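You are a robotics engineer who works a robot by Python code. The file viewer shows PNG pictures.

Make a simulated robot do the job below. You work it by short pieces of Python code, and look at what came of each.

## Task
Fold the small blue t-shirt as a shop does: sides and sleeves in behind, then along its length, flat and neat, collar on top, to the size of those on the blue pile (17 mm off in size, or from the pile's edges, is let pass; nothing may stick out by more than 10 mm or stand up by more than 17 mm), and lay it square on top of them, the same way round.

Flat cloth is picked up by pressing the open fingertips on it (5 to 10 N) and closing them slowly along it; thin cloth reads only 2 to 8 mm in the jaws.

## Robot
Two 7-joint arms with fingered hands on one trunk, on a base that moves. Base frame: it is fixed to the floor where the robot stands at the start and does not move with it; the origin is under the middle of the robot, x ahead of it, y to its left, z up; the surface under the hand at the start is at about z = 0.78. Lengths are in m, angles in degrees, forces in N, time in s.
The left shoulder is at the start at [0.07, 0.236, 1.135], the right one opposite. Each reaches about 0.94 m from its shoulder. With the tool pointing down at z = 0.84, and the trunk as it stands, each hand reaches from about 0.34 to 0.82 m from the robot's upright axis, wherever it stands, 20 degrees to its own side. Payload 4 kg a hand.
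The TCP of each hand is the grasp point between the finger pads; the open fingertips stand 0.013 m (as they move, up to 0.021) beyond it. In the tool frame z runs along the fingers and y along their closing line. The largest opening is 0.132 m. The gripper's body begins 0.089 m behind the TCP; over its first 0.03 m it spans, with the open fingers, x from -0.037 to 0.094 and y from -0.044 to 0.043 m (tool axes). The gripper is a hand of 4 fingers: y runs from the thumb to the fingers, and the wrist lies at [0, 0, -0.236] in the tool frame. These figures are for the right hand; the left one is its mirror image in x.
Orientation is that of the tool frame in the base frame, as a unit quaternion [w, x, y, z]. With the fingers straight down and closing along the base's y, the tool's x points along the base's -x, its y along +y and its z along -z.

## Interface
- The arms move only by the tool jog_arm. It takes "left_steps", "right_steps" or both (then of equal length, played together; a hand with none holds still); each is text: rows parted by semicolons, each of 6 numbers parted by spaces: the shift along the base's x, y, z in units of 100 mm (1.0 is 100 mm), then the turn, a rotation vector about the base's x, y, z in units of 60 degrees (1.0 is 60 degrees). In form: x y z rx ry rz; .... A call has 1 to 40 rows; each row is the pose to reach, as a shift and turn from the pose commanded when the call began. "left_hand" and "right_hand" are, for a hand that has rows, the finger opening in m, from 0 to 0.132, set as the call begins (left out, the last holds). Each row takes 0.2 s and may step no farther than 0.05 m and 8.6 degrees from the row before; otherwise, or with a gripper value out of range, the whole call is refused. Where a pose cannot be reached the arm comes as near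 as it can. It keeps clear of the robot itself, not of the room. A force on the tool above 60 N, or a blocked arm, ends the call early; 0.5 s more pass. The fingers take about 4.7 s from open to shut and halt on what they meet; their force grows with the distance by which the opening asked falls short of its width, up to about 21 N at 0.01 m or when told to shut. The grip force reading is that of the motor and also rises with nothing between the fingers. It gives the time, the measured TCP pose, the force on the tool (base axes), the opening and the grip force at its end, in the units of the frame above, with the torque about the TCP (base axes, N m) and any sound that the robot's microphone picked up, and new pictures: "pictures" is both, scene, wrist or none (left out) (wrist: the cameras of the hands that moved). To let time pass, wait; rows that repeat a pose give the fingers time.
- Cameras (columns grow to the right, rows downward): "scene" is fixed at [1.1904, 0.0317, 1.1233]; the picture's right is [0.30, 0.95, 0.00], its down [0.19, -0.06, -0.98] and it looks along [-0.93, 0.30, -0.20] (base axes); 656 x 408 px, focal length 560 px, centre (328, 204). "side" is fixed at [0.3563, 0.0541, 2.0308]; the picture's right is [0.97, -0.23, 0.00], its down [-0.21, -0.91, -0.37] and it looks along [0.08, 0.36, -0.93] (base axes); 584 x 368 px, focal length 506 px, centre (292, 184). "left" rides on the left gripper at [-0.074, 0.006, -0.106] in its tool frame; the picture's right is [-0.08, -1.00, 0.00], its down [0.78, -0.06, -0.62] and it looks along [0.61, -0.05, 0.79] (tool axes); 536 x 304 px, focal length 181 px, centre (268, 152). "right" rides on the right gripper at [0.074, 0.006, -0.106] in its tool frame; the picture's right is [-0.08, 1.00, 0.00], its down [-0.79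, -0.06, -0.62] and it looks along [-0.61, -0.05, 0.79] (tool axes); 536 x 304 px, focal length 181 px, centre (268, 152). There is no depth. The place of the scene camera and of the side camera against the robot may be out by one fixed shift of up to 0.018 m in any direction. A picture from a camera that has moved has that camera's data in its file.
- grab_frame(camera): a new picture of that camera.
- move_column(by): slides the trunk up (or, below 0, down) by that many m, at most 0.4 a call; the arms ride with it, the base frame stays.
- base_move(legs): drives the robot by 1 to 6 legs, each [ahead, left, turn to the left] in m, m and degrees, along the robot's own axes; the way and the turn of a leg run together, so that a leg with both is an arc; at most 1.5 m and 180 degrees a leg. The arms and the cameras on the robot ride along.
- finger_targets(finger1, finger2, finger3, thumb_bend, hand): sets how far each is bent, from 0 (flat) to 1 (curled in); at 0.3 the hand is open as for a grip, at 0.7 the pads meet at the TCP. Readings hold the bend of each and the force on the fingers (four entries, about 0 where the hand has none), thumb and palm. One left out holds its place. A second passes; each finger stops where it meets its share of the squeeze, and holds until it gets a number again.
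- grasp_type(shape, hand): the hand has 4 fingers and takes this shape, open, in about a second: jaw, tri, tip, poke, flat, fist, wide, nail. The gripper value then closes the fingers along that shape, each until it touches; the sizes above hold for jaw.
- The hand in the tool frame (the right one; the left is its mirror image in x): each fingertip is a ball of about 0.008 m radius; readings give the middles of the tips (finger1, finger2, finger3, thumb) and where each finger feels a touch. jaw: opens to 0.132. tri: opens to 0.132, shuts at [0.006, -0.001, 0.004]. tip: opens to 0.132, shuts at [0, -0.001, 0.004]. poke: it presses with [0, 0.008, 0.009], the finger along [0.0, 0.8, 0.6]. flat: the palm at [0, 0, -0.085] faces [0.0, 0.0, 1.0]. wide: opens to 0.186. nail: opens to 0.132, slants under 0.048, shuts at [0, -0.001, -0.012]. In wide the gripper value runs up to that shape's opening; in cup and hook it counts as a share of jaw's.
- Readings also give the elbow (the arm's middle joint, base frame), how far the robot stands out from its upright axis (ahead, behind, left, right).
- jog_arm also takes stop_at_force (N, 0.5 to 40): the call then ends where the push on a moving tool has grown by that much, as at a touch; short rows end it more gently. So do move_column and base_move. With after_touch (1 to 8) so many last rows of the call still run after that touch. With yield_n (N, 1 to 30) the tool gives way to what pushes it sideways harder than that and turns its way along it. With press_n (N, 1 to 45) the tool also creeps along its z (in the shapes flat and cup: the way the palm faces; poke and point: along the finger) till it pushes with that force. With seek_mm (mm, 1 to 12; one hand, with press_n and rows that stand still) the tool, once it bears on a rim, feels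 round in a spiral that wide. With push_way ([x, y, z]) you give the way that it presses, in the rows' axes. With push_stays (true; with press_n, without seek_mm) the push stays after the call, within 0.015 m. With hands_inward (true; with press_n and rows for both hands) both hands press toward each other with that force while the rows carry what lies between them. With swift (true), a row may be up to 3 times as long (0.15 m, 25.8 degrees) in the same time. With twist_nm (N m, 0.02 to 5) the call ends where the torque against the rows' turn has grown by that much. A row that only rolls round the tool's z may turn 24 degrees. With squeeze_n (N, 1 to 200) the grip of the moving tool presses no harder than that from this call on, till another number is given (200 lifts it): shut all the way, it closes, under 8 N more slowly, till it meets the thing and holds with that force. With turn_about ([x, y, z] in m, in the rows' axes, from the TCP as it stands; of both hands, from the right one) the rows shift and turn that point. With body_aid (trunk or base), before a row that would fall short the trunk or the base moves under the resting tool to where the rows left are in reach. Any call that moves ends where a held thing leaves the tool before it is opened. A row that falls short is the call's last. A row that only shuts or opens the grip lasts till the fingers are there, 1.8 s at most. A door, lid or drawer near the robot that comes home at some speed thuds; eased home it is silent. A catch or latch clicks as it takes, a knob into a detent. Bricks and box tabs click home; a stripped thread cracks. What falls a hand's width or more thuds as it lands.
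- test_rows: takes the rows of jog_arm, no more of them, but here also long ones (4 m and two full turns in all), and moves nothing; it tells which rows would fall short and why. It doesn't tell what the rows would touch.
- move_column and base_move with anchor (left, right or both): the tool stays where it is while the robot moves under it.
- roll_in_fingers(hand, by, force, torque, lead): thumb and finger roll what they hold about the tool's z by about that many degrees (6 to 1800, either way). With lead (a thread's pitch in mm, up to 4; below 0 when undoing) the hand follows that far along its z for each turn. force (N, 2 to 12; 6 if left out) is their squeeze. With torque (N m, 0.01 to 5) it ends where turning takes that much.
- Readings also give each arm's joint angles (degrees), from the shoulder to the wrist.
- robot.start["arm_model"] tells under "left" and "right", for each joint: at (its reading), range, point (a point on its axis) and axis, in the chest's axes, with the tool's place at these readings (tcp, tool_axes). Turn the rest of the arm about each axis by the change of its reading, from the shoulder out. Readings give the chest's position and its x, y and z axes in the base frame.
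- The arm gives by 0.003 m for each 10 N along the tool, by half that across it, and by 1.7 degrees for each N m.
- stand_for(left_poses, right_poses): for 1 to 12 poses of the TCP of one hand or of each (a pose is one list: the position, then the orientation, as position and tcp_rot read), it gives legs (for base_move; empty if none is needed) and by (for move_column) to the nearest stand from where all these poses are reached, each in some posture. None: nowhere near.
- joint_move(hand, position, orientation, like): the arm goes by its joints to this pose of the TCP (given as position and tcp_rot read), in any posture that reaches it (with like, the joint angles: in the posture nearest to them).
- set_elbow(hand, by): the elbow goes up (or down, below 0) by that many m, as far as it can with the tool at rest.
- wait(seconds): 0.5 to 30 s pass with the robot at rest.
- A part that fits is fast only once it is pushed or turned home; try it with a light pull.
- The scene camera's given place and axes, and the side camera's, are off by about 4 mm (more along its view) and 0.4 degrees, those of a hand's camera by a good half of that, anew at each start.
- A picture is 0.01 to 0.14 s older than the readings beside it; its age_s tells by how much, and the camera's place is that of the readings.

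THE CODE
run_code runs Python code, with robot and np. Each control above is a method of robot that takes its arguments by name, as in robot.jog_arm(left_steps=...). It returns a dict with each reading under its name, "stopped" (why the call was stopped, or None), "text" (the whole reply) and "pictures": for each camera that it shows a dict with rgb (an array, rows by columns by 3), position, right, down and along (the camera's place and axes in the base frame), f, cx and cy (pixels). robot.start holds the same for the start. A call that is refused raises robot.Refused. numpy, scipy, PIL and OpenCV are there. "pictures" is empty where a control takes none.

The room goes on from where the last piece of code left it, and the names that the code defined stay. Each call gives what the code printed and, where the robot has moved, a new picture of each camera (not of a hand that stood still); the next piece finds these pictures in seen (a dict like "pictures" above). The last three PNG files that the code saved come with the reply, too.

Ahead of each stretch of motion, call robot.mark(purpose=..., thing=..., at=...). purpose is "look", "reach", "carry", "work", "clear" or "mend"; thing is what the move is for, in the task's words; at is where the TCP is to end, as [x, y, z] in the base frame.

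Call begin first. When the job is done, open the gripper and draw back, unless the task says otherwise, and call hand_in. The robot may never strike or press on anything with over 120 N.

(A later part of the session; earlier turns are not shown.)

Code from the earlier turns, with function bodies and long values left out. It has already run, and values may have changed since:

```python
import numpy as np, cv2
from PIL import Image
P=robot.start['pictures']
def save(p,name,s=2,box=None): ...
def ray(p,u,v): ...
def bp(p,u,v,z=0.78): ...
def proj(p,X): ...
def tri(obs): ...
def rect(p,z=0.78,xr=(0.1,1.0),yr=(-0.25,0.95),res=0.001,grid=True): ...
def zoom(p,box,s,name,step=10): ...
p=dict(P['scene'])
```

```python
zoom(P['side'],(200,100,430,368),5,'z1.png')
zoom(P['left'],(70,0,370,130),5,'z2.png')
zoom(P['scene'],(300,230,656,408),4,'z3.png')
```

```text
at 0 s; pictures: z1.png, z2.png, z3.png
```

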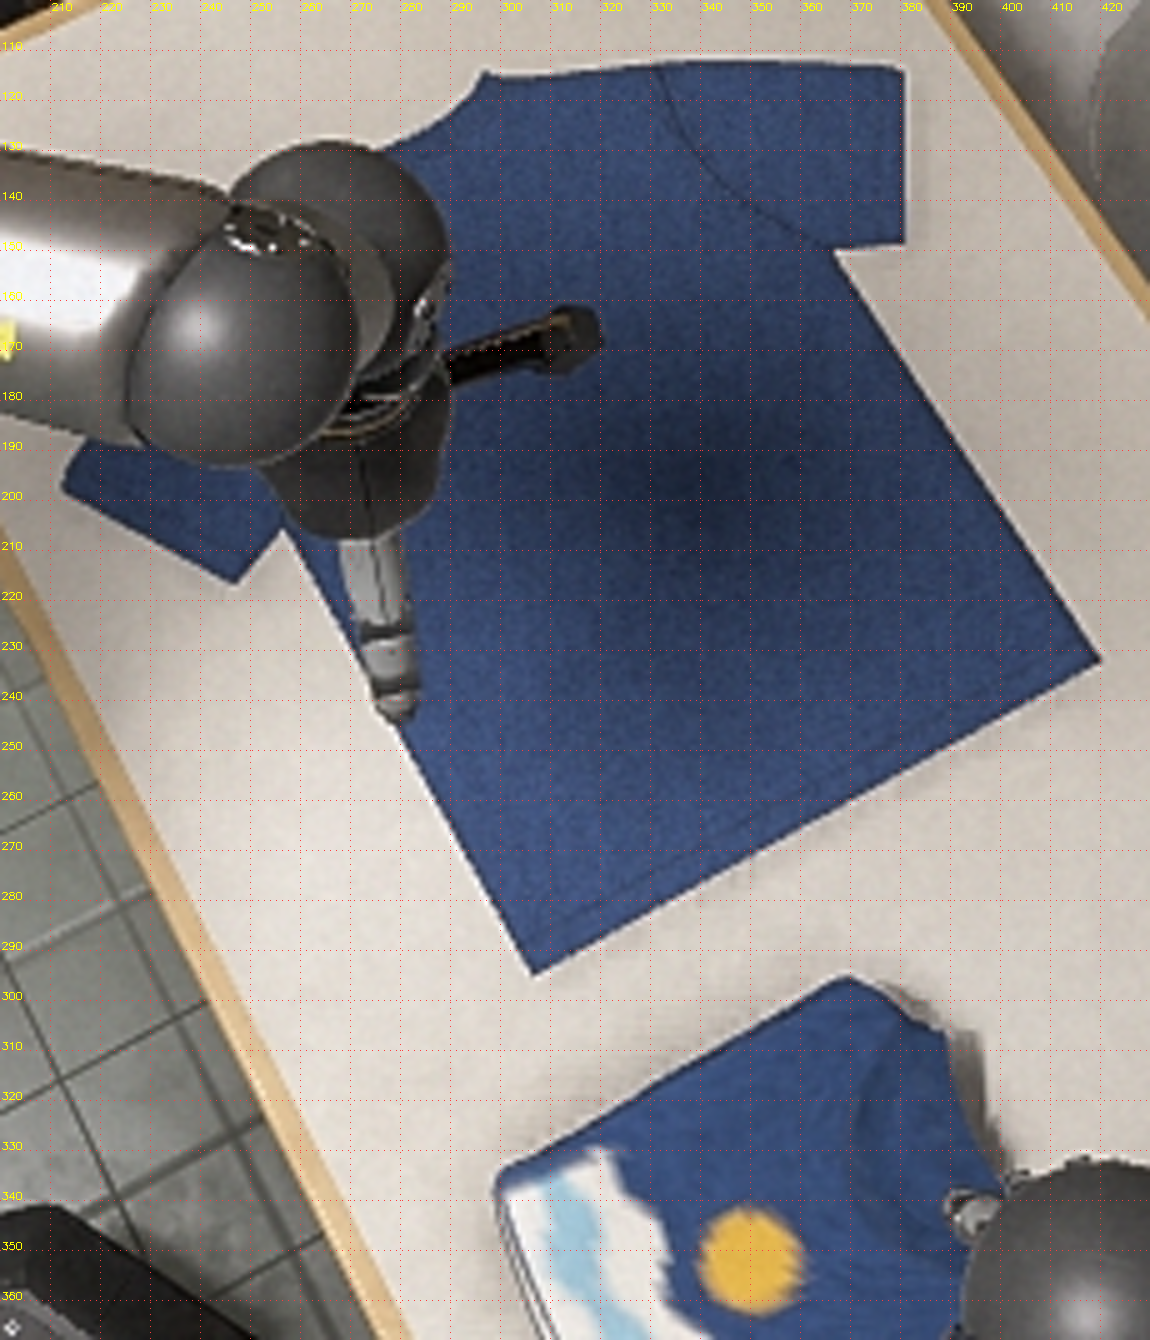

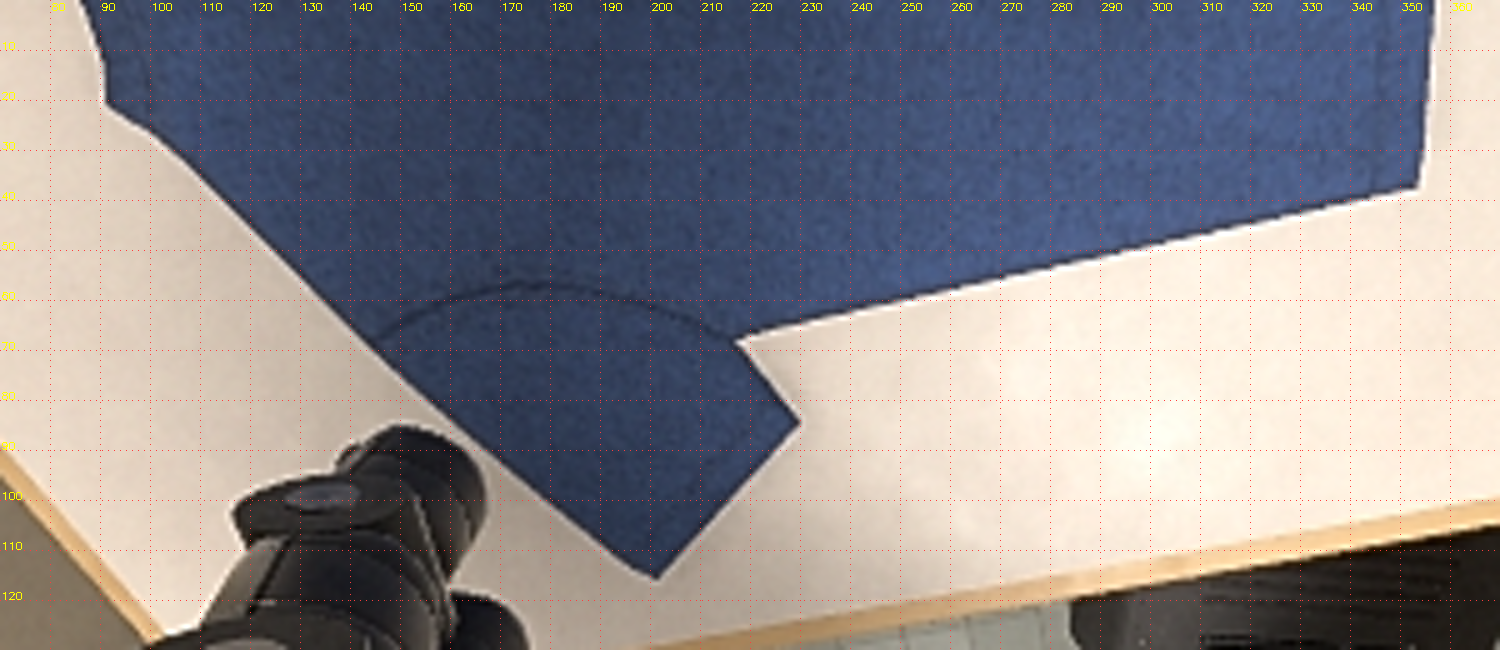

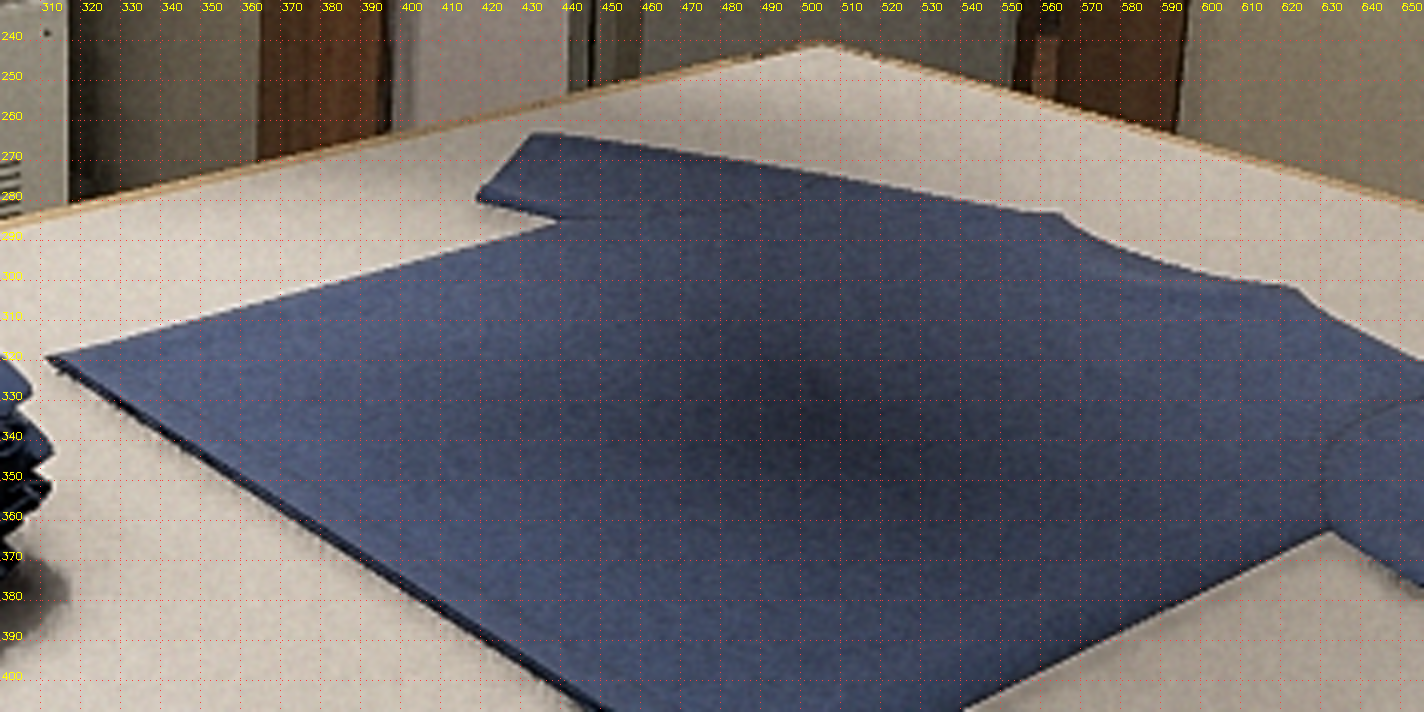

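```python
from scipy.optimize import least_squares
from scipy.spatial.transform import Rotation as Rot
obs={
 'hemN':{'side':(306.6,294.8),'left':(353.6,37.5),'scene':(311,319)},
 'hemF':{'side':(420.3,232)},
 'pitN':{'side':(256.5,206),'left':(217,68.3),'scene':(439.5,285)},
 'pitF':{'side':(366.7,150),'scene':(633,362),'right':(529.3,90.3)},
 'slN_lo':{'side':(247,217),'left':(230,84.5),'scene':(418.5,279)},
 'slN_hi':{'side':(212,197.5),'left':(201,116),'scene':(433,263.2)},
 'slF_lo':{'side':(381,148.7),'right':(515,107.5)},
 'slF_hi':{'side':(381,113.7)},
 'neckN':{'left':(91,21),'scene':(565,283)},
 'neckF':{'side':(297,114),'scene':(624.5,302)},
 'p_sun':{'side':(350.2,352.3),'scene':(209.5,313.3)},
 'p_neckL':{'side':(389,306.5),'scene':(289.5,348.5),'right':(354.3,78.3)},
 'p_neckR':{'scene':(203.5,370.5),'right':(301,93.3)},
 'p_shR':{'scene':(157,364.5),'right':(277.5,88.5)},
 'p_shL':{'scene':(308,328),'right':(377.5,59),'side':(369.5,295)},
 'p_botL':{'scene':(243,282),'left':(409,72),'side':(299,335.5)},
 'p_botR':{'scene':(122,305),'left':(519,56)},
}
names=list(obs); cams=['side','scene','left','right']
flat=[n for n in names if not n.startswith('p_')]
def corr(p,dp,dr):
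    R=Rot.from_rotvec(dr).as_matrix(); q=dict(p)
    q['position']=p['position']+dp
    for k in('right','down','along'): q[k]=R@p[k]
    return q
def unpack(x):
    sh=x[:3]; zt=x[3]; C={}
    for i,c in enumerate(cams):
        d=x[4+6*i:10+6*i]
        C[c]=corr(P[c],d[:3]+(sh if i<2 else 0),d[3:])
    X={n:x[28+3*i:31+3*i] for i,n in enumerate(names)}
    return sh,zt,C,X
def res(x):
    sh,zt,C,X=unpack(x); r=list(sh/0.01)+[(zt-0.784)/0.005]
    for i in range(4):
        d=x[4+6*i:10+6*i]; r+=list(d[:3]/0.0035)+list(d[3:]/np.radians(0.3))
    for n in names:
        w=0.6 if n in flat else (1.0 if 'neck' in n or 'sun' in n else 2.5)
        for c,uv in obs[n].items(): r+=list((proj(C[c],X[n])-uv)/w)
        if n in flat: r.append((X[n][2]-zt)/0.001)
    return np.array(r)
x0=np.r_[0,0,0,0.784,np.zeros(24),np.concatenate([bp(P[list(obs[n])[0]],*list(obs[n].values())[0],0.784 if n in flat else 0.84) for n in names])]
s=least_squares(res,x0); sh,zt,C,X=unpack(s.x)
print(sh,zt,s.cost); print(s.x[4:28].reshape(4,6).round(4))
for n in names: print(n,X[n].round(4),[np.round(proj(C[c],X[n])-uv,1) for c,uv in obs[n].items()])
h=X['hemF']-X['hemN']; print(np.linalg.norm(h),np.degrees(np.arctan2(h[1],h[0])))
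h=X['pitF']-X['pitN']; print(np.linalg.norm(h),np.degrees(np.arctan2(h[1],h[0])))
h=X['slF_hi']-X['slN_hi']; print(np.linalg.norm(h),np.degrees(np.arctan2(h[1],h[0])))
cal={c:(s.x[4+6*i:7+6*i]+(sh if i<2 else 0),s.x[7+6*i:10+6*i]) for i,c in enumerate(cams)}
```

```text
[-0.00360786  0.00554358 -0.00400423] 0.7825693181980081 8.16555990891004
[[ 0.0007  0.0005  0.0008  0.0019 -0.0029  0.0022]
 [-0.0011  0.0001 -0.0013 -0.0023 -0.0019 -0.0029]
 [-0.0005 -0.0007 -0.002   0.0012  0.0002  0.0003]
 [ 0.001   0.0001  0.0032  0.0062 -0.0022 -0.0001]]
hemN [0.4373 0.2516 0.7826] [array([0.1, 0.3]), array([-0.2, -0.1]), array([-0. , -0.1])]
hemF [0.7578 0.3419 0.7826] [array([-0.,  0.])]
pitN [0.3639 0.5053 0.782 ] [array([ 0. , -0.3]), array([ 0.2, -0.1]), array([-0.1, -0.3])]
pitF [0.6892 0.5961 0.7821] [array([ 0.2, -0.1]), array([-0.3,  0.2]), array([0.4, 0.5])]
slN_lo [0.3335 0.4806 0.7835] [array([-0.1, -0.2]), array([0.1, 0.2]), array([0.1, 0.7])]
slN_hi [0.2541 0.5527 0.7827] [array([-0.1,  0.3]), array([0.2, 0.1]), array([0.4, 0.1])]
slF_lo [0.728  0.5914 0.7828] [array([ 0.1, -0.3]), array([-0.2, -0.3])]
slF_hi [0.759  0.6953 0.7826] [array([0., 0.])]
neckN [0.4241 0.7187 0.7822] [array([-0.1, -0.1]), array([-0.1, -0.2])]
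neckF [0.5281 0.7459 0.7825] [array([-0.1,  0.3]), array([ 0.2, -0.1])]
p_sun [0.499  0.099  0.8359] [array([-0.1, -0.4]), array([-0.2,  0. ])]
p_neckL [0.6137 0.1761 0.8295] [array([-0.4,  0. ]), array([ 0.4, -0.2]), array([-0.8,  0.1])]
p_neckR [0.6344 0.078  0.8291] [array([-0.1,  0. ]), array([0.2, 0. ])]
p_shR [0.6186 0.0321 0.8355] [array([-0.3,  0. ]), array([ 0.6, -0. ])]
p_shL [0.5798 0.208  0.8354] [array([ 0.8, -0.2]), array([-0.2, -1.1]), array([1.6, 0.9])]
p_botL [0.398  0.1585 0.8373] [array([-0.3, -0.2]), array([-0.6,  0.4]), array([ 1.2, -0. ])]
p_botR [ 0.4382 -0.0083  0.8379] [array([-0.4, -0.4]), array([-0.4, -0.5])]
0.3329808204891209 15.726329077235695
0.3376994668645843 15.58459554590918
0.5245788994626601 15.775375437718838
at 0 s; pictures: none, as the robot has not moved
```

```python
TH=np.radians(15.7); U=np.array([np.cos(TH),np.sin(TH),0]); V=np.array([-np.sin(TH),np.cos(TH),0]); Z=np.array([0,0,1.])
O=(X['hemN']+X['hemF'])/2; O[2]=0
def toS(p): p=np.asarray(p)-O; return np.array([p@U,p@V,p[2]])
def toB(u,v,z): return O+u*U+v*V+z*Z
for n in names: print(n,toS(X[n]).round(4))
def cc(p,c):
    return corr(p,*cal[c]) if c in('side','scene') else p
def rectS(p,z=0.782,ur=(-0.35,0.35),vr=(-0.36,0.56),res=0.001,grid=True,g=0.05,gamma=1.0):
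    us=np.arange(ur[1],ur[0],-res); vs=np.arange(vr[1],vr[0],-res)
    A,B=np.meshgrid(us,vs,indexing='ij')
    W=O+A[...,None]*U+B[...,None]*V+z*Z
    uv=proj(p,W).astype(np.float32)-0.5
    a=(W-p['position'])@p['along']; uv[a<0.01]=-10
    im=cv2.remap(np.ascontiguousarray(p['rgb']).astype(np.uint8),uv[...,0],uv[...,1],cv2.INTER_CUBIC)
    if gamma!=1: im=(255*(im/255.)**gamma).astype(np.uint8)
    if grid:
        for x in np.arange(np.ceil(ur[0]/g)*g,ur[1],g):
            r=int(round((ur[1]-x)/res))
            if 0<=r<im.shape[0]: im[r,::5]=(255,60,60); cv2.putText(im,'%.2f'%x,(2,r-2),0,0.4,(255,255,0),1)
        for y in np.arange(np.ceil(vr[0]/g)*g,vr[1],g):
            c=int(round((vr[1]-y)/res))
            if 0<=c<im.shape[1]: im[::5,c]=(255,60,60); cv2.putText(im,'%.2f'%y,(c+2,12),0,0.4,(255,255,0),1)
    return im
Image.fromarray(rectS(C['side'],res=0.0007)).save('r1.png')
kw=dict(z=0.834,ur=(-0.26,0.04),vr=(-0.34,-0.08),res=0.0005,g=0.02,gamma=0.7)
Image.fromarray(np.vstack([np.hstack([rectS(C['side'],**kw),rectS(C['scene'],**kw)]),np.hstack([rectS(C['left'],**kw),rectS(C['right'],**kw)])])).save('r2.png')
```

```text
hemN [-1.665e-01 -1.000e-04  7.826e-01]
hemF [1.665e-01 1.000e-04 7.826e-01]
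pitN [-0.1685  0.264   0.782 ]
pitF [0.1692 0.2633 0.7821]
slN_lo [-0.2045  0.2484  0.7835]
slN_hi [-0.2613  0.3393  0.7827]
slF_lo [0.2053 0.2484 0.7828]
slF_hi [0.2633 0.34   0.7826]
neckN [-0.0528  0.4531  0.7822]
neckF [0.0547 0.4512 0.7825]
p_sun [-0.1484 -0.1637  0.8359]
p_neckL [-0.0171 -0.1205  0.8295]
p_neckR [-0.0237 -0.2206  0.8291]
p_shR [-0.0513 -0.2605  0.8355]
p_shL [-0.0411 -0.0807  0.8354]
p_botL [-0.2295 -0.0791  0.8373]
p_botR [-0.2359 -0.2506  0.8379]
at 0 s; pictures: r1.png, r2.png
```

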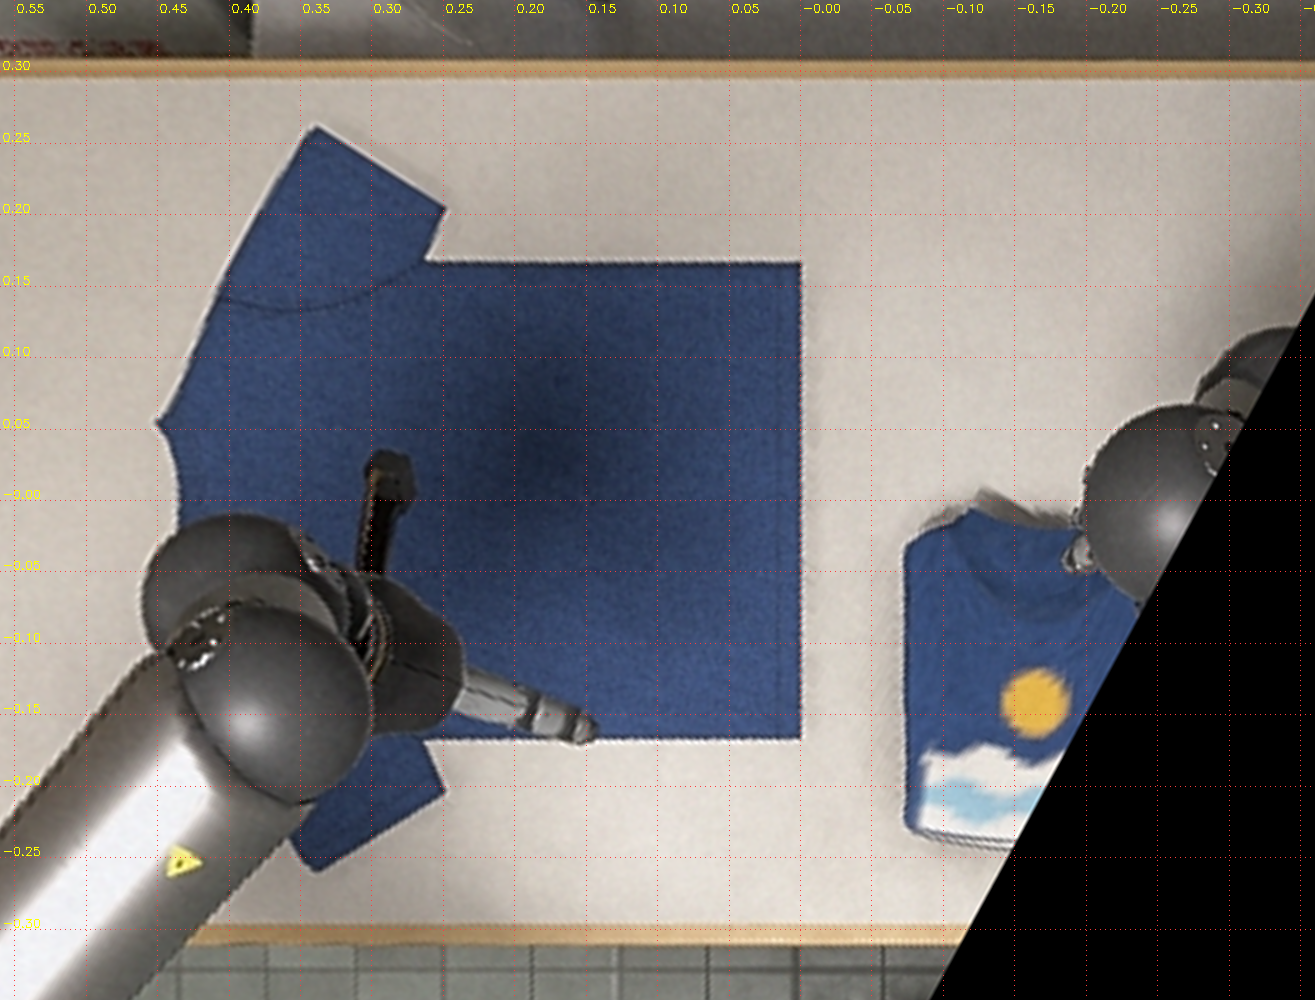

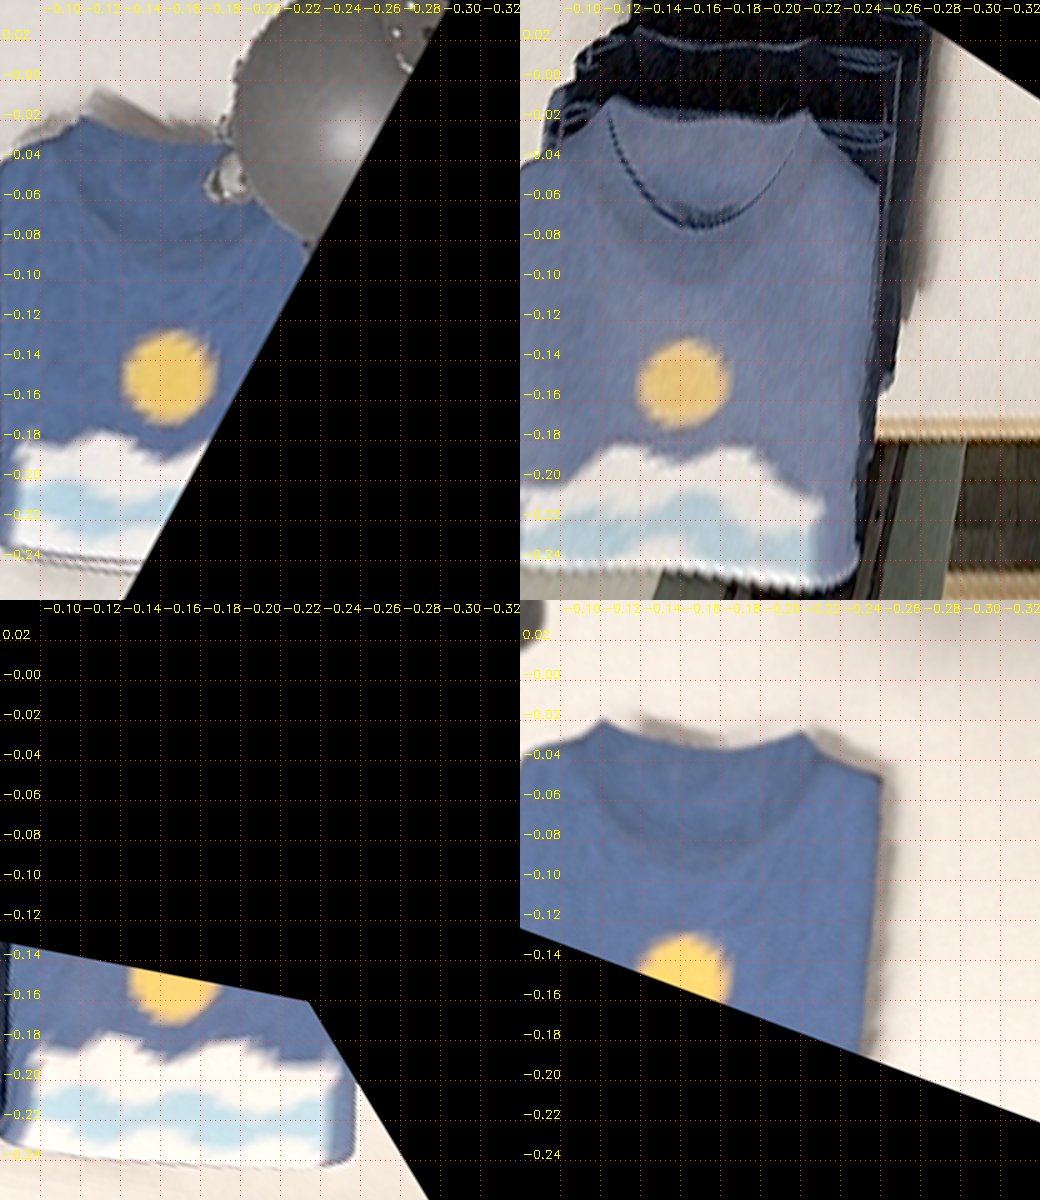

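```python
AM=robot.start['arm_model']
def fk(hand,q):
    m=AM[hand]; R=np.eye(3); t=np.zeros(3); pts=[];axs=[]
    for i in range(7):
        a=R@np.array(m['axis'][i]); p=R@np.array(m['point'][i])+t
        pts.append(p);axs.append(a)
        Ri=Rot.from_rotvec(a/np.linalg.norm(a)*np.radians(q[i]-m['at'][i])).as_matrix()
        R=Ri@R; t=Ri@(t-p)+p
    return R@np.array(m['tcp'])+t, R@np.array(m['tool_axes']).T, np.array(pts)
def ik(hand,p,R,q0=None,n=1):
    m=AM[hand]; lo,hi=np.array(m['range']).T; best=None
    rng=np.random.default_rng(0)
    for k in range(n):
        qs=np.array(q0 if (q0 is not None and k==0) else lo+(hi-lo)*(0.15+0.7*rng.random(7)))
        qs=np.clip(qs,lo+2.1,hi-2.1)
        def r(q):
            t,Rq,_=fk(hand,q); return np.r_[(t-p)*1000,Rot.from_matrix(Rq@R.T).as_rotvec()*200,((q-(lo+hi)/2)/(hi-lo)*2)**3*0.5]
        s=least_squares(r,qs,bounds=(lo+2,hi-2),max_nfev=60)
        e=np.linalg.norm(s.fun[:6])
        if best is None or s.cost<best[2]: best=(s.x,e,s.cost)
    return best
def Rtool(ydir,lean=0.,leandir=None):
    # tool pointing down, y along ydir; hand body leaned by 'lean' deg toward leandir
    y=np.array(ydir,float); y/=np.linalg.norm(y); z=-Z; R=np.column_stack([np.cross(y,z),y,z])
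    if lean: R=Rot.from_rotvec(np.cross(Z,leandir)*np.radians(lean)).as_matrix()@R
    return R
ex=np.array([1.,0,0]); ey=np.array([0,1.,0])
print(toS([0,0,0]))
for ub in(-0.62,-0.55):
  for zc in (1.135,1.25):
    print('base u',ub,'chest',zc)
    for hand,u,v,z,lean in [('right',-0.137,0.03,0.79,0),('right',-0.04,0.03,0.80,45),('right',-0.04,0.03,0.80,60),('left',-0.22,0.335,0.79,0),('left',0.04,0.335,0.80,30),('left',0.04,0.335,0.80,45),('left',0.04,0.335,0.80,60),('right',0.137,0.03,0.79,0),('left',0.22,0.335,0.79,0),('left',-0.04,0.335,0.80,-55)]:
        q,e,c=ik(hand,np.array([u-ub,v-0.18,z-zc]),Rtool(-ex,lean,ex),n=4)
        print(' ',hand,u,v,lean,'err %.1f'%e,q.round(0))
p=dict(P['left']); p['rgb']=(255*(p['rgb']/255.)**0.6)
zoom(p,(180,80,460,280),5,'z1.png',20)
p=dict(P['side']); p['rgb']=(255*(p['rgb']/255.)**0.6)
zoom(p,(60,260,320,368),5,'z2.png',20)
```

```text
[-0.65552983 -0.12399351  0.        ]
base u -0.62 chest 1.135
  right -0.137 0.03 0 err 29.8 [-64. 145.  50. 117. -53.   7. -13.]
  right -0.04 0.03 45 err 52.7 [  83.    8. -145.   25.   62.  113.   74.]
  right -0.04 0.03 60 err 74.0 [  83.    9. -145.   29.   44.  113.   61.]
  left -0.22 0.335 0 err 11.2 [-64. 145.  51. 129. -57.   3.  -3.]
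  left 0.04 0.335 30 err 63.1 [  78.    4. -145.    4.   68.  113.   71.]
  left 0.04 0.335 45 err 86.3 [  79.    5. -145.    8.   51.  113.   59.]
  left 0.04 0.335 60 err 114.0 [  81.    7. -145.   15.   37.  113.   52.]
  right 0.137 0.03 0 err 21.4 [  92.   -5. -145.   22.  -58.   49.  -46.]
  left 0.22 0.335 0 err 66.5 [  90.   -4. -145.   17.  -46.   45.  -42.]
  left -0.04 0.335 -55 err 0.0 [  26.   44.  -59.  124.   18.  -72. -129.]
base u -0.62 chest 1.25
  right -0.137 0.03 0 err 0.0 [  91.   28. -120.  100.  -61.   -4.  -19.]
  right -0.04 0.03 45 err 68.0 [  85.   -2. -145.   35.  -74.   63.  -54.]
  right -0.04 0.03 60 err 92.5 [  67.    5. -145.    9.   48.  113.   58.]
  left -0.22 0.335 0 err 0.0 [  88.   34. -118.  116.  -64.  -13.  -11.]
  left 0.04 0.335 30 err 63.3 [  85.   -3. -145.   27.  -64.   57.  -50.]
  left 0.04 0.335 45 err 106.7 [  85.   -1. -145.   30.  -65.   61.  -49.]
  left 0.04 0.335 60 err 139.0 [  69.    5. -145.    4.   44.  113.   53.]
  right 0.137 0.03 0 err 30.4 [ 80.  -8. 145.  16.  46.  45.  54.]
  left 0.22 0.335 0 err 78.6 [ 79.  -7. 145.  13.  35.  40.  48.]
  left -0.04 0.335 -55 err 0.0 [  49.   45. -100.  109.   30.  -62. -109.]
base u -0.55 chest 1.135
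  right -0.137 0.03 0 err 16.9 [-64. 145.  51. 127. -56.   4.  -4.]
  right -0.04 0.03 45 err 40.4 [  85.   12. -145.   41.   77.  113.   92.]
  right -0.04 0.03 60 err 48.6 [  85.   12. -145.   42.   55.  113.   74.]
  left -0.22 0.335 0 err 8.7 [-64. 145.  52. 141. -58.  -3.   8.]
  left 0.04 0.335 30 err 44.3 [  81.    8. -145.   19.   81.  113.   86.]
  left 0.04 0.335 45 err 56.5 [  82.    9. -145.   23.   61.  113.   71.]
  left 0.04 0.335 60 err 79.2 [  83.   10. -145.   27.   43.  113.   60.]
  right 0.137 0.03 0 err 0.0 [  98.    4. -129.   45.  -67.   32.  -46.]
  left 0.22 0.335 0 err 27.6 [  92.   -5. -145.   21.  -56.   48.  -46.]
  left -0.04 0.335 -55 err 0.0 [ 65.  50. -94. 134. -45. -80. -43.]
base u -0.55 chest 1.25
  right -0.137 0.03 0 err 69.2 [-64. 145.  28. 126. -29.  -6. -15.]
  right -0.04 0.03 45 err 34.3 [  84.   -3. -145.   39.  -82.   64.  -59.]
  right -0.04 0.03 60 err 62.3 [  68.    7. -145.   20.   56.  113.   68.]
  left -0.22 0.335 0 err 60.5 [-64. 145.  24. 135. -28. -13. -12.]
  left 0.04 0.335 30 err 28.8 [  85.   -4. -145.   31.  -73.   58.  -55.]
  left 0.04 0.335 45 err 72.6 [  85.   -2. -145.   34.  -73.   62.  -55.]
  left 0.04 0.335 60 err 97.9 [  67.    5. -145.    8.   47.  113.   56.]
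  right 0.137 0.03 0 err 0.0 [  84.   -2. -134.   29.  -59.   34.  -47.]
  left 0.22 0.335 0 err 37.3 [ 80.  -7. 145.  16.  44.  44.  53.]
  left -0.04 0.335 -55 err 0.0 [  51.   42. -117.  116.   64.  -66. -130.]
at 0 s; pictures: z1.png, z2.png
```

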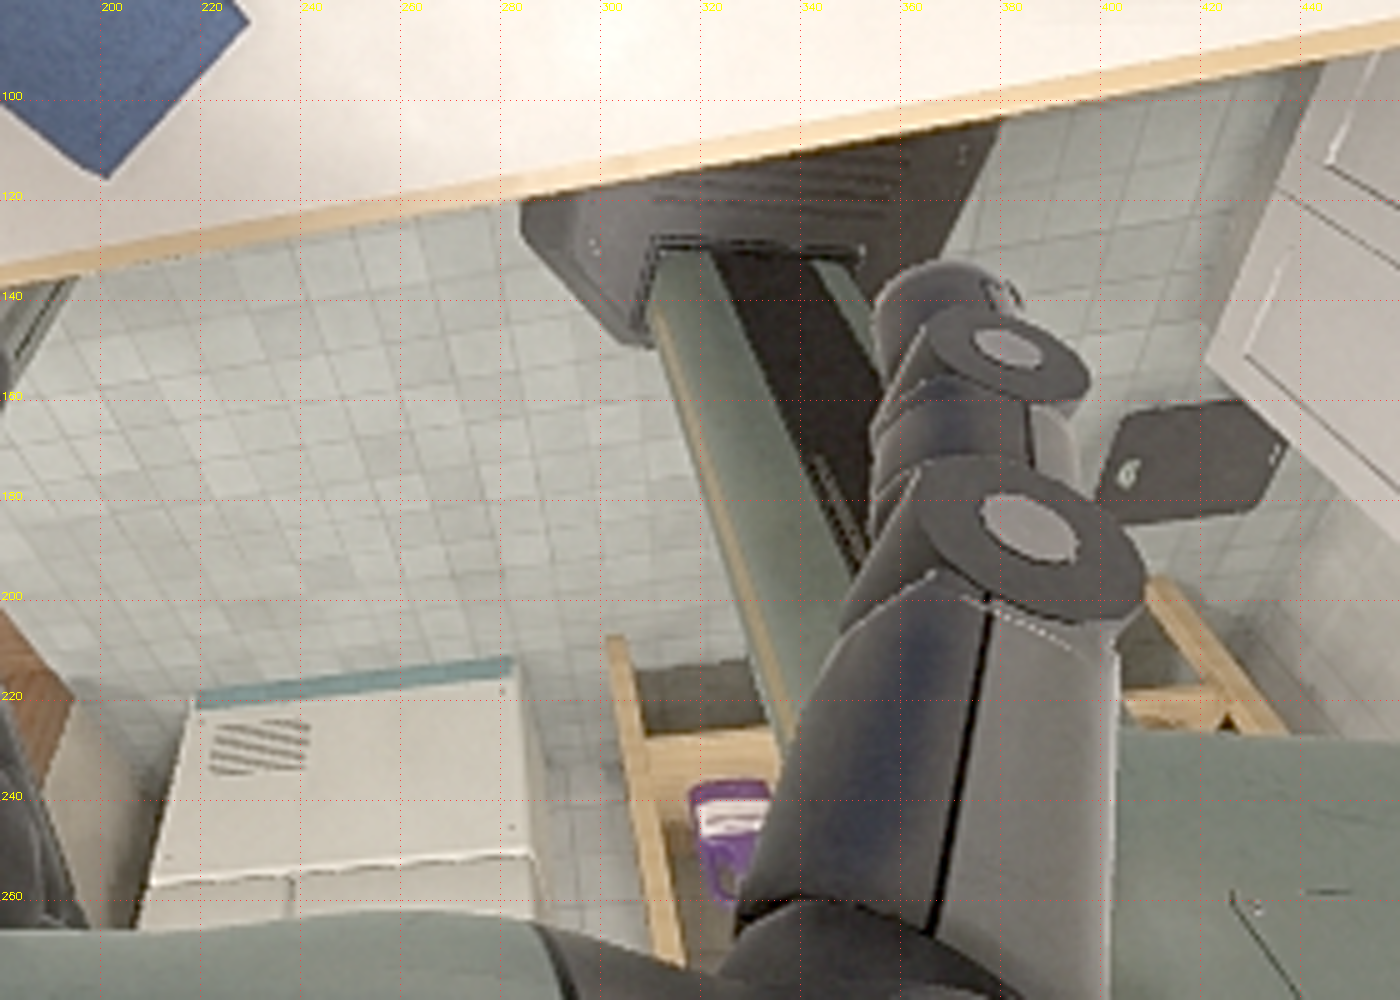

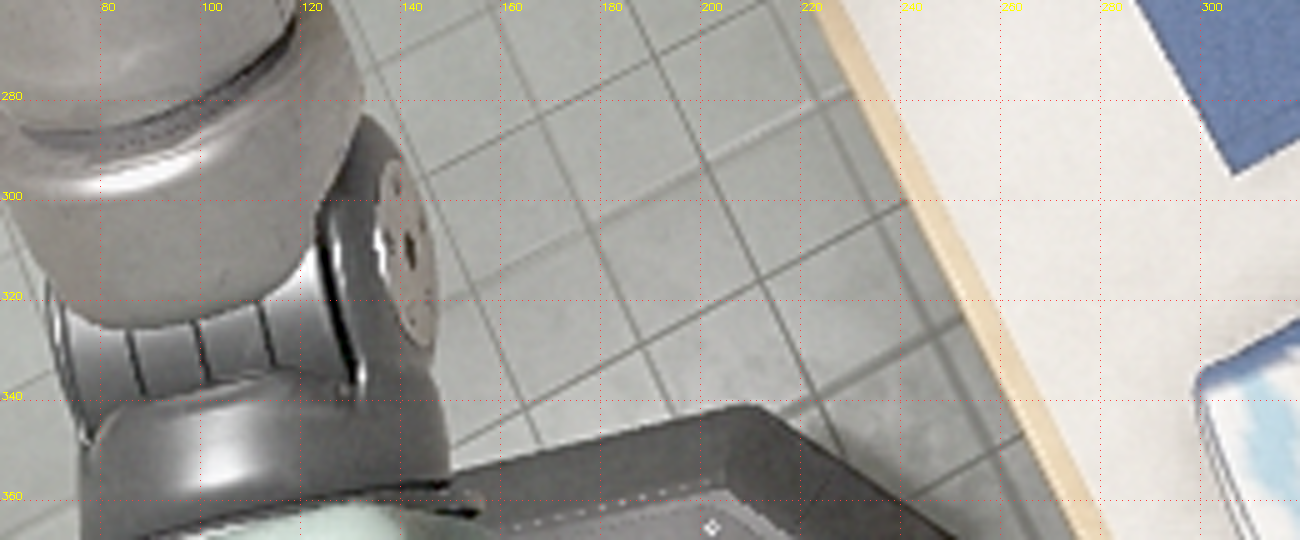

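```python
qn=np.array([88,30,-115,100,-55,0,-20.])
for ub in(-0.54,-0.50,-0.46):
  for zc in (1.135,1.22,1.3):
    print('base u',ub,'chest',zc)
    for hand,u,v,z,lean in [('right',-0.137,0.03,0.79,0),('right',-0.04,0.03,0.80,50),('left',-0.22,0.335,0.79,0),('left',0.04,0.335,0.80,30),('left',0.04,0.335,0.80,45),('left',0.22,0.335,0.79,0),('right',0.04,0.03,0.80,-50),('left',-0.04,0.335,0.80,-50)]:
        q,e,c=ik(hand,np.array([u-ub,v-0.18,z-zc]),Rtool(-ex,lean,ex),q0=qn,n=1)
        print(' ',hand,u,v,lean,'err %.1f'%e,q.round(0))
```

```text
base u -0.54 chest 1.135
  right -0.137 0.03 0 err 0.0 [ 110.   33. -121.  126.  -65.    2.   -1.]
  right -0.04 0.03 50 err 39.9 [ 101.    1. -145.   58.  -82.   71.  -54.]
  left -0.22 0.335 0 err 0.0 [ 109.   35. -119.  142.  -66.   -4.   12.]
  left 0.04 0.335 30 err 18.5 [  98.   -2. -145.   43.  -82.   64.  -59.]
  left 0.04 0.335 45 err 62.7 [  99.    0. -145.   46.  -82.   67.  -58.]
  left 0.22 0.335 0 err 22.3 [  92.   -5. -145.   22.  -57.   49.  -47.]
  right 0.04 0.03 -50 err 0.0 [  91.   38. -114.  121.  -56.  -60.  -17.]
  left -0.04 0.335 -50 err 0.0 [ 106.   18. -136.  134.  -73.  -62.   30.]
base u -0.54 chest 1.22
  right -0.137 0.03 0 err 0.0 [  94.   32. -120.  119.  -64.   -9.   -7.]
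  right -0.04 0.03 50 err 41.7 [  89.   -1. -145.   46.  -82.   67.  -57.]
  left -0.22 0.335 0 err 0.0 [  93.   34. -122.  133.  -65.  -18.    4.]
  left 0.04 0.335 30 err 21.2 [  88.   -4. -145.   34.  -77.   60.  -57.]
  left 0.04 0.335 45 err 65.2 [  88.   -2. -145.   37.  -78.   64.  -57.]
  left 0.22 0.335 0 err 28.6 [  84.   -5. -145.   18.  -50.   44.  -43.]
  right 0.04 0.03 -50 err 0.0 [  78.   40. -117.  114.  -22.  -65.  -49.]
  left -0.04 0.335 -50 err 0.0 [  85.   38. -133.  126.  -18.  -75.  -41.]
base u -0.54 chest 1.3
  right -0.137 0.03 0 err 0.0 [  79.   33. -115.  109.  -63.  -18.  -16.]
  right -0.04 0.03 50 err 50.8 [  79.   -3. -145.   36.  -77.   63.  -56.]
  left -0.22 0.335 0 err 0.0 [  76.   36. -117.  122.  -65.  -28.   -7.]
  left 0.04 0.335 30 err 30.2 [  79.   -4. -145.   28.  -68.   56.  -52.]
  left 0.04 0.335 45 err 73.7 [  80.   -2. -145.   31.  -69.   60.  -52.]
  left 0.22 0.335 0 err 41.3 [  75.   -5. -145.   15.  -41.   39.  -40.]
  right 0.04 0.03 -50 err 0.0 [  75.   33. -130.  103.   -1.  -62.  -56.]
  left -0.04 0.335 -50 err 0.0 [  68.   37. -137.  113.   35.  -70.  -87.]
base u -0.5 chest 1.135
  right -0.137 0.03 0 err 0.0 [ 110.   33. -121.  134.  -65.   -1.    6.]
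  right -0.04 0.03 50 err 21.3 [ 101.    2. -145.   64.  -82.   72.  -52.]
  left -0.22 0.335 0 err 21.0 [  92.   37. -102.  142.  -82.   -3.   15.]
  left 0.04 0.335 30 err 0.0 [ 101.   -1. -145.   51.  -81.   64.  -55.]
  left 0.04 0.335 45 err 43.9 [ 100.    1. -145.   52.  -82.   68.  -56.]
  left 0.22 0.335 0 err 1.2 [  93.   -5. -145.   24.  -63.   51.  -49.]
  right 0.04 0.03 -50 err 0.0 [  96.   32. -121.  128.  -67.  -62.    2.]
  left -0.04 0.335 -50 err 2.7 [ 109.   -1. -145.  140.  -82.  -59.   63.]
base u -0.5 chest 1.22
  right -0.137 0.03 0 err 0.0 [  94.   33. -121.  126.  -65.  -13.   -1.]
  right -0.04 0.03 50 err 23.1 [  89.   -1. -145.   52.  -82.   67.  -55.]
  left -0.22 0.335 0 err 0.0 [  93.   32. -124.  139.  -65.  -22.   12.]
  left 0.04 0.335 30 err 1.6 [  87.   -4. -145.   36.  -82.   61.  -60.]
  left 0.04 0.335 45 err 45.8 [  88.   -2. -145.   40.  -82.   64.  -60.]
  left 0.22 0.335 0 err 6.9 [  84.   -5. -145.   20.  -55.   46.  -45.]
  right 0.04 0.03 -50 err 0.0 [  78.   42. -121.  120.  -19.  -71.  -50.]
  left -0.04 0.335 -50 err 0.0 [  80.   35. -125.  129.  -53.  -82.   -8.]
base u -0.5 chest 1.3
  right -0.137 0.03 0 err 0.0 [  78.   34. -116.  116.  -64.  -22.  -11.]
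  right -0.04 0.03 50 err 32.1 [  77.   -3. -145.   38.  -82.   63.  -59.]
  left -0.22 0.335 0 err 0.0 [  75.   35. -120.  128.  -65.  -33.   -2.]
  left 0.04 0.335 30 err 11.0 [  79.   -4. -145.   30.  -72.   57.  -54.]
  left 0.04 0.335 45 err 54.7 [  79.   -3. -145.   33.  -73.   61.  -55.]
  left 0.22 0.335 0 err 18.9 [  76.   -5. -145.   17.  -46.   41.  -42.]
  right 0.04 0.03 -50 err 0.0 [  70.   36. -130.  108.   13.  -67.  -71.]
  left -0.04 0.335 -50 err 4.4 [  82.   14. -145.  116.  -51.  -79.   14.]
base u -0.46 chest 1.135
  right -0.137 0.03 0 err 0.0 [ 110.   32. -121.  141.  -64.   -4.   13.]
  right -0.04 0.03 50 err 2.6 [ 101.    2. -145.   69.  -82.   72.  -51.]
  left -0.22 0.335 0 err 43.3 [  91.   32. -103.  142.  -82.   -0.   19.]
  left 0.04 0.335 30 err 0.0 [ 107.    8. -141.   73.  -67.   56.  -36.]
  left 0.04 0.335 45 err 25.4 [ 101.    2. -145.   58.  -82.   69.  -54.]
  left 0.22 0.335 0 err 0.0 [  98.    8. -123.   48.  -70.   27.  -48.]
  right 0.04 0.03 -50 err 0.0 [ 108.   13. -138.  134.  -73.  -60.   35.]
  left -0.04 0.335 -50 err 17.8 [  5.  31. -31. 142. -82. -95. -55.]
base u -0.46 chest 1.22
  right -0.137 0.03 0 err 0.0 [  94.   32. -122.  132.  -65.  -17.    6.]
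  right -0.04 0.03 50 err 4.7 [  89.   -0. -145.   56.  -82.   68.  -54.]
  left -0.22 0.335 0 err 8.5 [  76.   35. -109.  142.  -82.  -26.   17.]
  left 0.04 0.335 30 err 0.0 [  95.    7. -139.   63.  -67.   50.  -39.]
  left 0.04 0.335 45 err 26.8 [  89.   -1. -145.   46.  -82.   65.  -58.]
  left 0.22 0.335 0 err 0.0 [  87.    4. -123.   38.  -66.   24.  -51.]
  right 0.04 0.03 -50 err 0.0 [  82.   38. -128.  125.  -24.  -76.  -38.]
  left -0.04 0.335 -50 err 0.0 [  67.   41. -115.  134.  -57.  -90.  -14.]
base u -0.46 chest 1.3
  right -0.137 0.03 0 err 0.0 [  77.   34. -118.  122.  -64.  -27.   -6.]
  right -0.04 0.03 50 err 13.8 [  77.   -3. -145.   42.  -82.   64.  -58.]
  left -0.22 0.335 0 err 0.0 [  73.   33. -122.  132.  -66.  -38.    5.]
  left 0.04 0.335 30 err 0.0 [  84.    2. -141.   48.  -67.   50.  -44.]
  left 0.04 0.335 45 err 35.9 [  78.   -3. -145.   35.  -78.   61.  -58.]
  left 0.22 0.335 0 err 0.0 [  79.   -3. -141.   26.  -51.   37.  -43.]
  right 0.04 0.03 -50 err 0.0 [  72.   34. -140.  113.   28.  -72.  -77.]
  left -0.04 0.335 -50 err 0.0 [  75.   19. -140.  120.  -57.  -87.   14.]
at 0 s; pictures: none, as the robot has not moved
```

```python
Image.fromarray(rectS(C['side'],z=0.0,ur=(-1.3,0.8),vr=(-0.4,1.8),res=0.002,g=0.2)).save('r1.png')
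Image.fromarray(rectS(C['left'],z=0.0,ur=(-1.8,0.2),vr=(-1.2,1.4),res=0.0025,g=0.2)).save('r2.png')
print(toS(bp(C['side'],346,40,0.78)),toS(bp(C['side'],168,123,0.78)))
for z in (0.1,0.2,0.3): print(z,bp(C['side'],209,341,z),bp(C['left'],284,122,z),bp(C['left'],306,149,z))
```

```text
[0.30737997 0.60440986 0.78      ] [-0.27366398  0.60016553  0.78      ]
0.1 [0.09655753 0.27487506 0.1       ] [-0.11101625  0.25773659  0.1       ] [-0.32125313  0.06465976  0.1       ]
0.2 [0.10987907 0.2637376  0.2       ] [-0.0575141   0.27196492  0.2       ] [-0.24816409  0.09687625  0.2       ]
0.3 [0.12320061 0.25260013 0.3       ] [-0.00401194  0.28619325  0.3       ] [-0.17507505  0.12909273  0.3       ]
at 0 s; pictures: r1.png, r2.png
```

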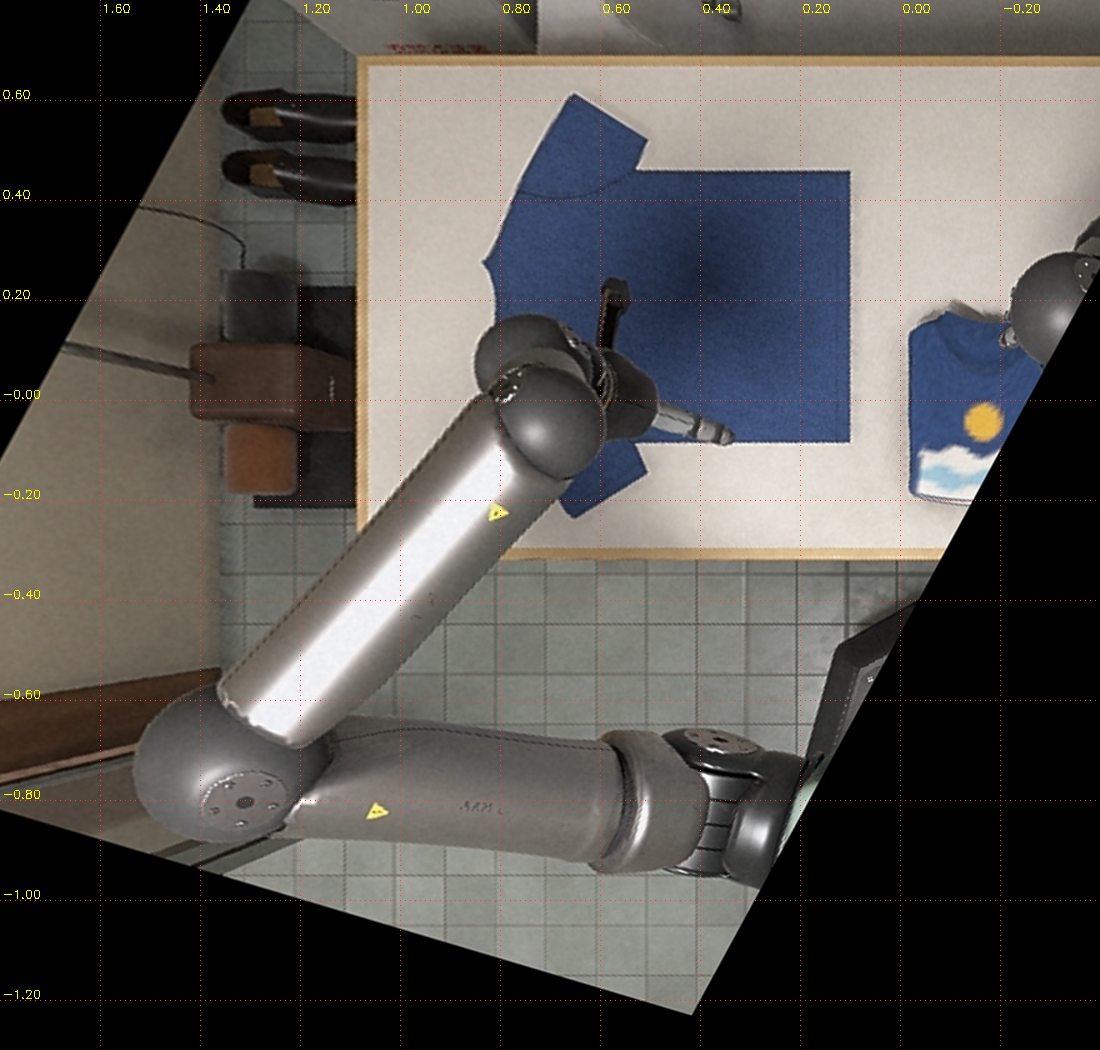

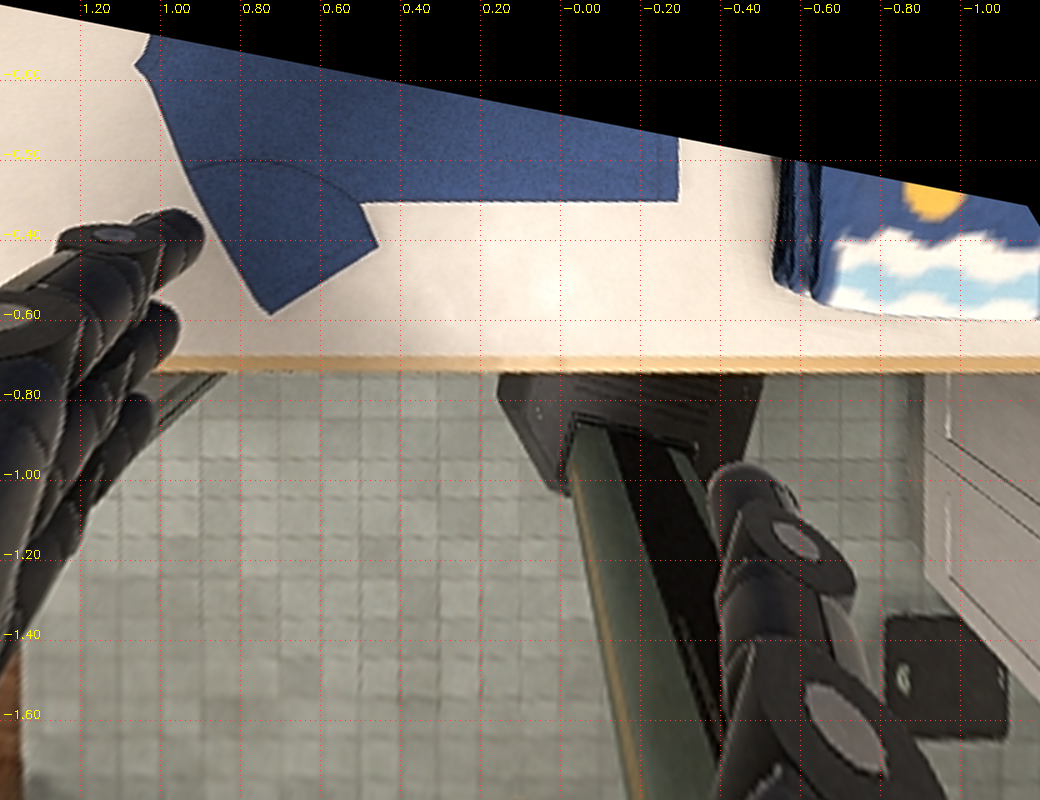

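```python
def legs_to(cur,xy,head):
    h0=np.radians(cur[2]); th=np.radians(head-cur[2])
    d=np.array([[np.cos(h0),np.sin(h0)],[-np.sin(h0),np.cos(h0)]])@(np.array(xy[:2])-np.array(cur[:2]))
    if abs(th)>1e-4:
        M=np.array([[np.sin(th),-(1-np.cos(th))],[1-np.cos(th),np.sin(th)]])/th; d=np.linalg.solve(M,d)
    return [[float(d[0]),float(d[1]),float(np.degrees(th))]]
def show(r,hands=('left','right')):
    print('t',r['time_s'],'stopped',r['stopped'],'base',r['robot x, y, heading'],'chest',r['chest position'])
    for h in hands:
        if h+'_position' in r:
            print(h,'S',toS(r[h+'_position']).round(4),'F',r[h+'_force'],'w',r[h+'_grip_width'],'gf',r[h+'_gripper_force'],'ff',r[h+'_finger forces'],'q',r[h+'_joint angles'])
L=legs_to(robot.start['robot x, y, heading'],toB(-0.495,0.18,0),15.7); print(L)
robot.mark(purpose='reach',thing='small blue t-shirt, near side and sleeve',at=toB(-0.22,0.335,0.80).tolist())
r=robot.move_column(by=0.08); show(r)
r=robot.base_move(legs=L); show(r); print(toS(r['robot x, y, heading'])); print(r['text'])
```

```text
[[0.11673039606387625, 0.32674737778234575, 15.8]]
t 1.5 stopped None base [0.0012, -0.0024, -0.1] chest [0.004, 0.0021, 1.2147]
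left S [-0.1697  0.1608  1.1481] F [0.2, 0.1, 0.1] w 0.1318 gf 0.1 ff [0.0, 0.0, 0.0, 0.0, 0.0, 0.0] q [1.4, 135.5, 12.8, 118.0, -75.2, 45.4, -140.7]
right S [-0.1032 -0.2632  1.158 ] F [-0.1, -0.1, 0.3] w 0.132 gf 0.1 ff [0.0, 0.0, 0.1, 0.0, 0.0, 0.0] q [132.8, -6.4, -120.3, 61.7, -84.3, 53.0, 59.0]
t 4.4 stopped None base [0.0664, 0.3289, 16.3] chest [0.0734, 0.3351, 1.2152]
left S [-0.1121  0.5835  1.1494] F [-0.1, 0.0, 0.0] w 0.1318 gf 0.1 ff [0.1, 0.0, 0.1, 0.0, 0.0, 0.1] q [2.0, 135.4, 12.8, 118.4, -75.5, 45.5, -140.7]
right S [0.069  0.1948 1.1596] F [0.4, -0.2, 0.1] w 0.132 gf 0.2 ff [0.0, 0.0, 0.0, 0.0, 0.0, 0.0] q [133.0, -6.0, -119.7, 62.4, -84.4, 52.7, 59.4]
[-0.50260661  0.17466793 16.3       ]
time_s: 4.4
left_position: [0.3317, 0.8281, 1.1494]
left_tcp_rot: [0.001, -0.141, 0.99, 0.0]
left_force: [-0.1, 0.0, 0.0]
left_wrist_torque: [0.0, -0.02, 0.01]
left_grip_width: 0.1318
left_gripper_force: 0.1
left_shape: jaw
left_bend: [0.3, 0.3, 0.3, 0.3]
left_finger forces: [0.1, 0.0, 0.1, 0.0, 0.0, 0.1]
left_fingertips: [[-0.0229, 0.0741, 0.0052], [-0.0003, 0.0746, 0.0044], [0.0236, 0.0743, 0.0045], [0.0, -0.0755, 0.0038]]
left_joint angles: [2.0, 135.4, 12.8, 118.4, -75.5, 45.5, -140.7]
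left_elbow: [0.0259, 0.8118, 1.468]
right_position: [0.6112, 0.5029, 1.1596]
right_tcp_rot: [0.0, -0.137, 0.991, -0.003]
right_force: [0.4, -0.2, 0.1]
right_wrist_torque: [0.03, 0.06, 0.0]
right_grip_width: 0.132
right_gripper_force: 0.2
right_shape: jaw
right_bend: [0.3, 0.3, 0.3, 0.3]
right_finger forces: [0.0, 0.0, 0.0, 0.0, 0.0, 0.0]
right_fingertips: [[0.0229, 0.0734, 0.0048], [0.0001, 0.0738, 0.0051], [-0.0233, 0.0742, 0.005], [0.0002, -0.0748, 0.0046]]
right_joint angles: [133.0, -6.0, -119.7, 62.4, -84.4, 52.7, 59.4]
right_elbow: [0.4341, 0.2569, 1.4381]
trunk travel left (down, up): [-0.694, 0.246]
robot x, y, heading: [0.0664, 0.3289, 16.3]
stands out: [0.62, 0.29, 0.56, 0.3]
chest position: [0.0734, 0.3351, 1.2152]
chest axes: [[0.9611, 0.276, -0.0048], [-0.276, 0.9612, -0.0019], [0.0041, 0.0032, 1.0]]
at 4 s; pictures: scene, right, left, side
```

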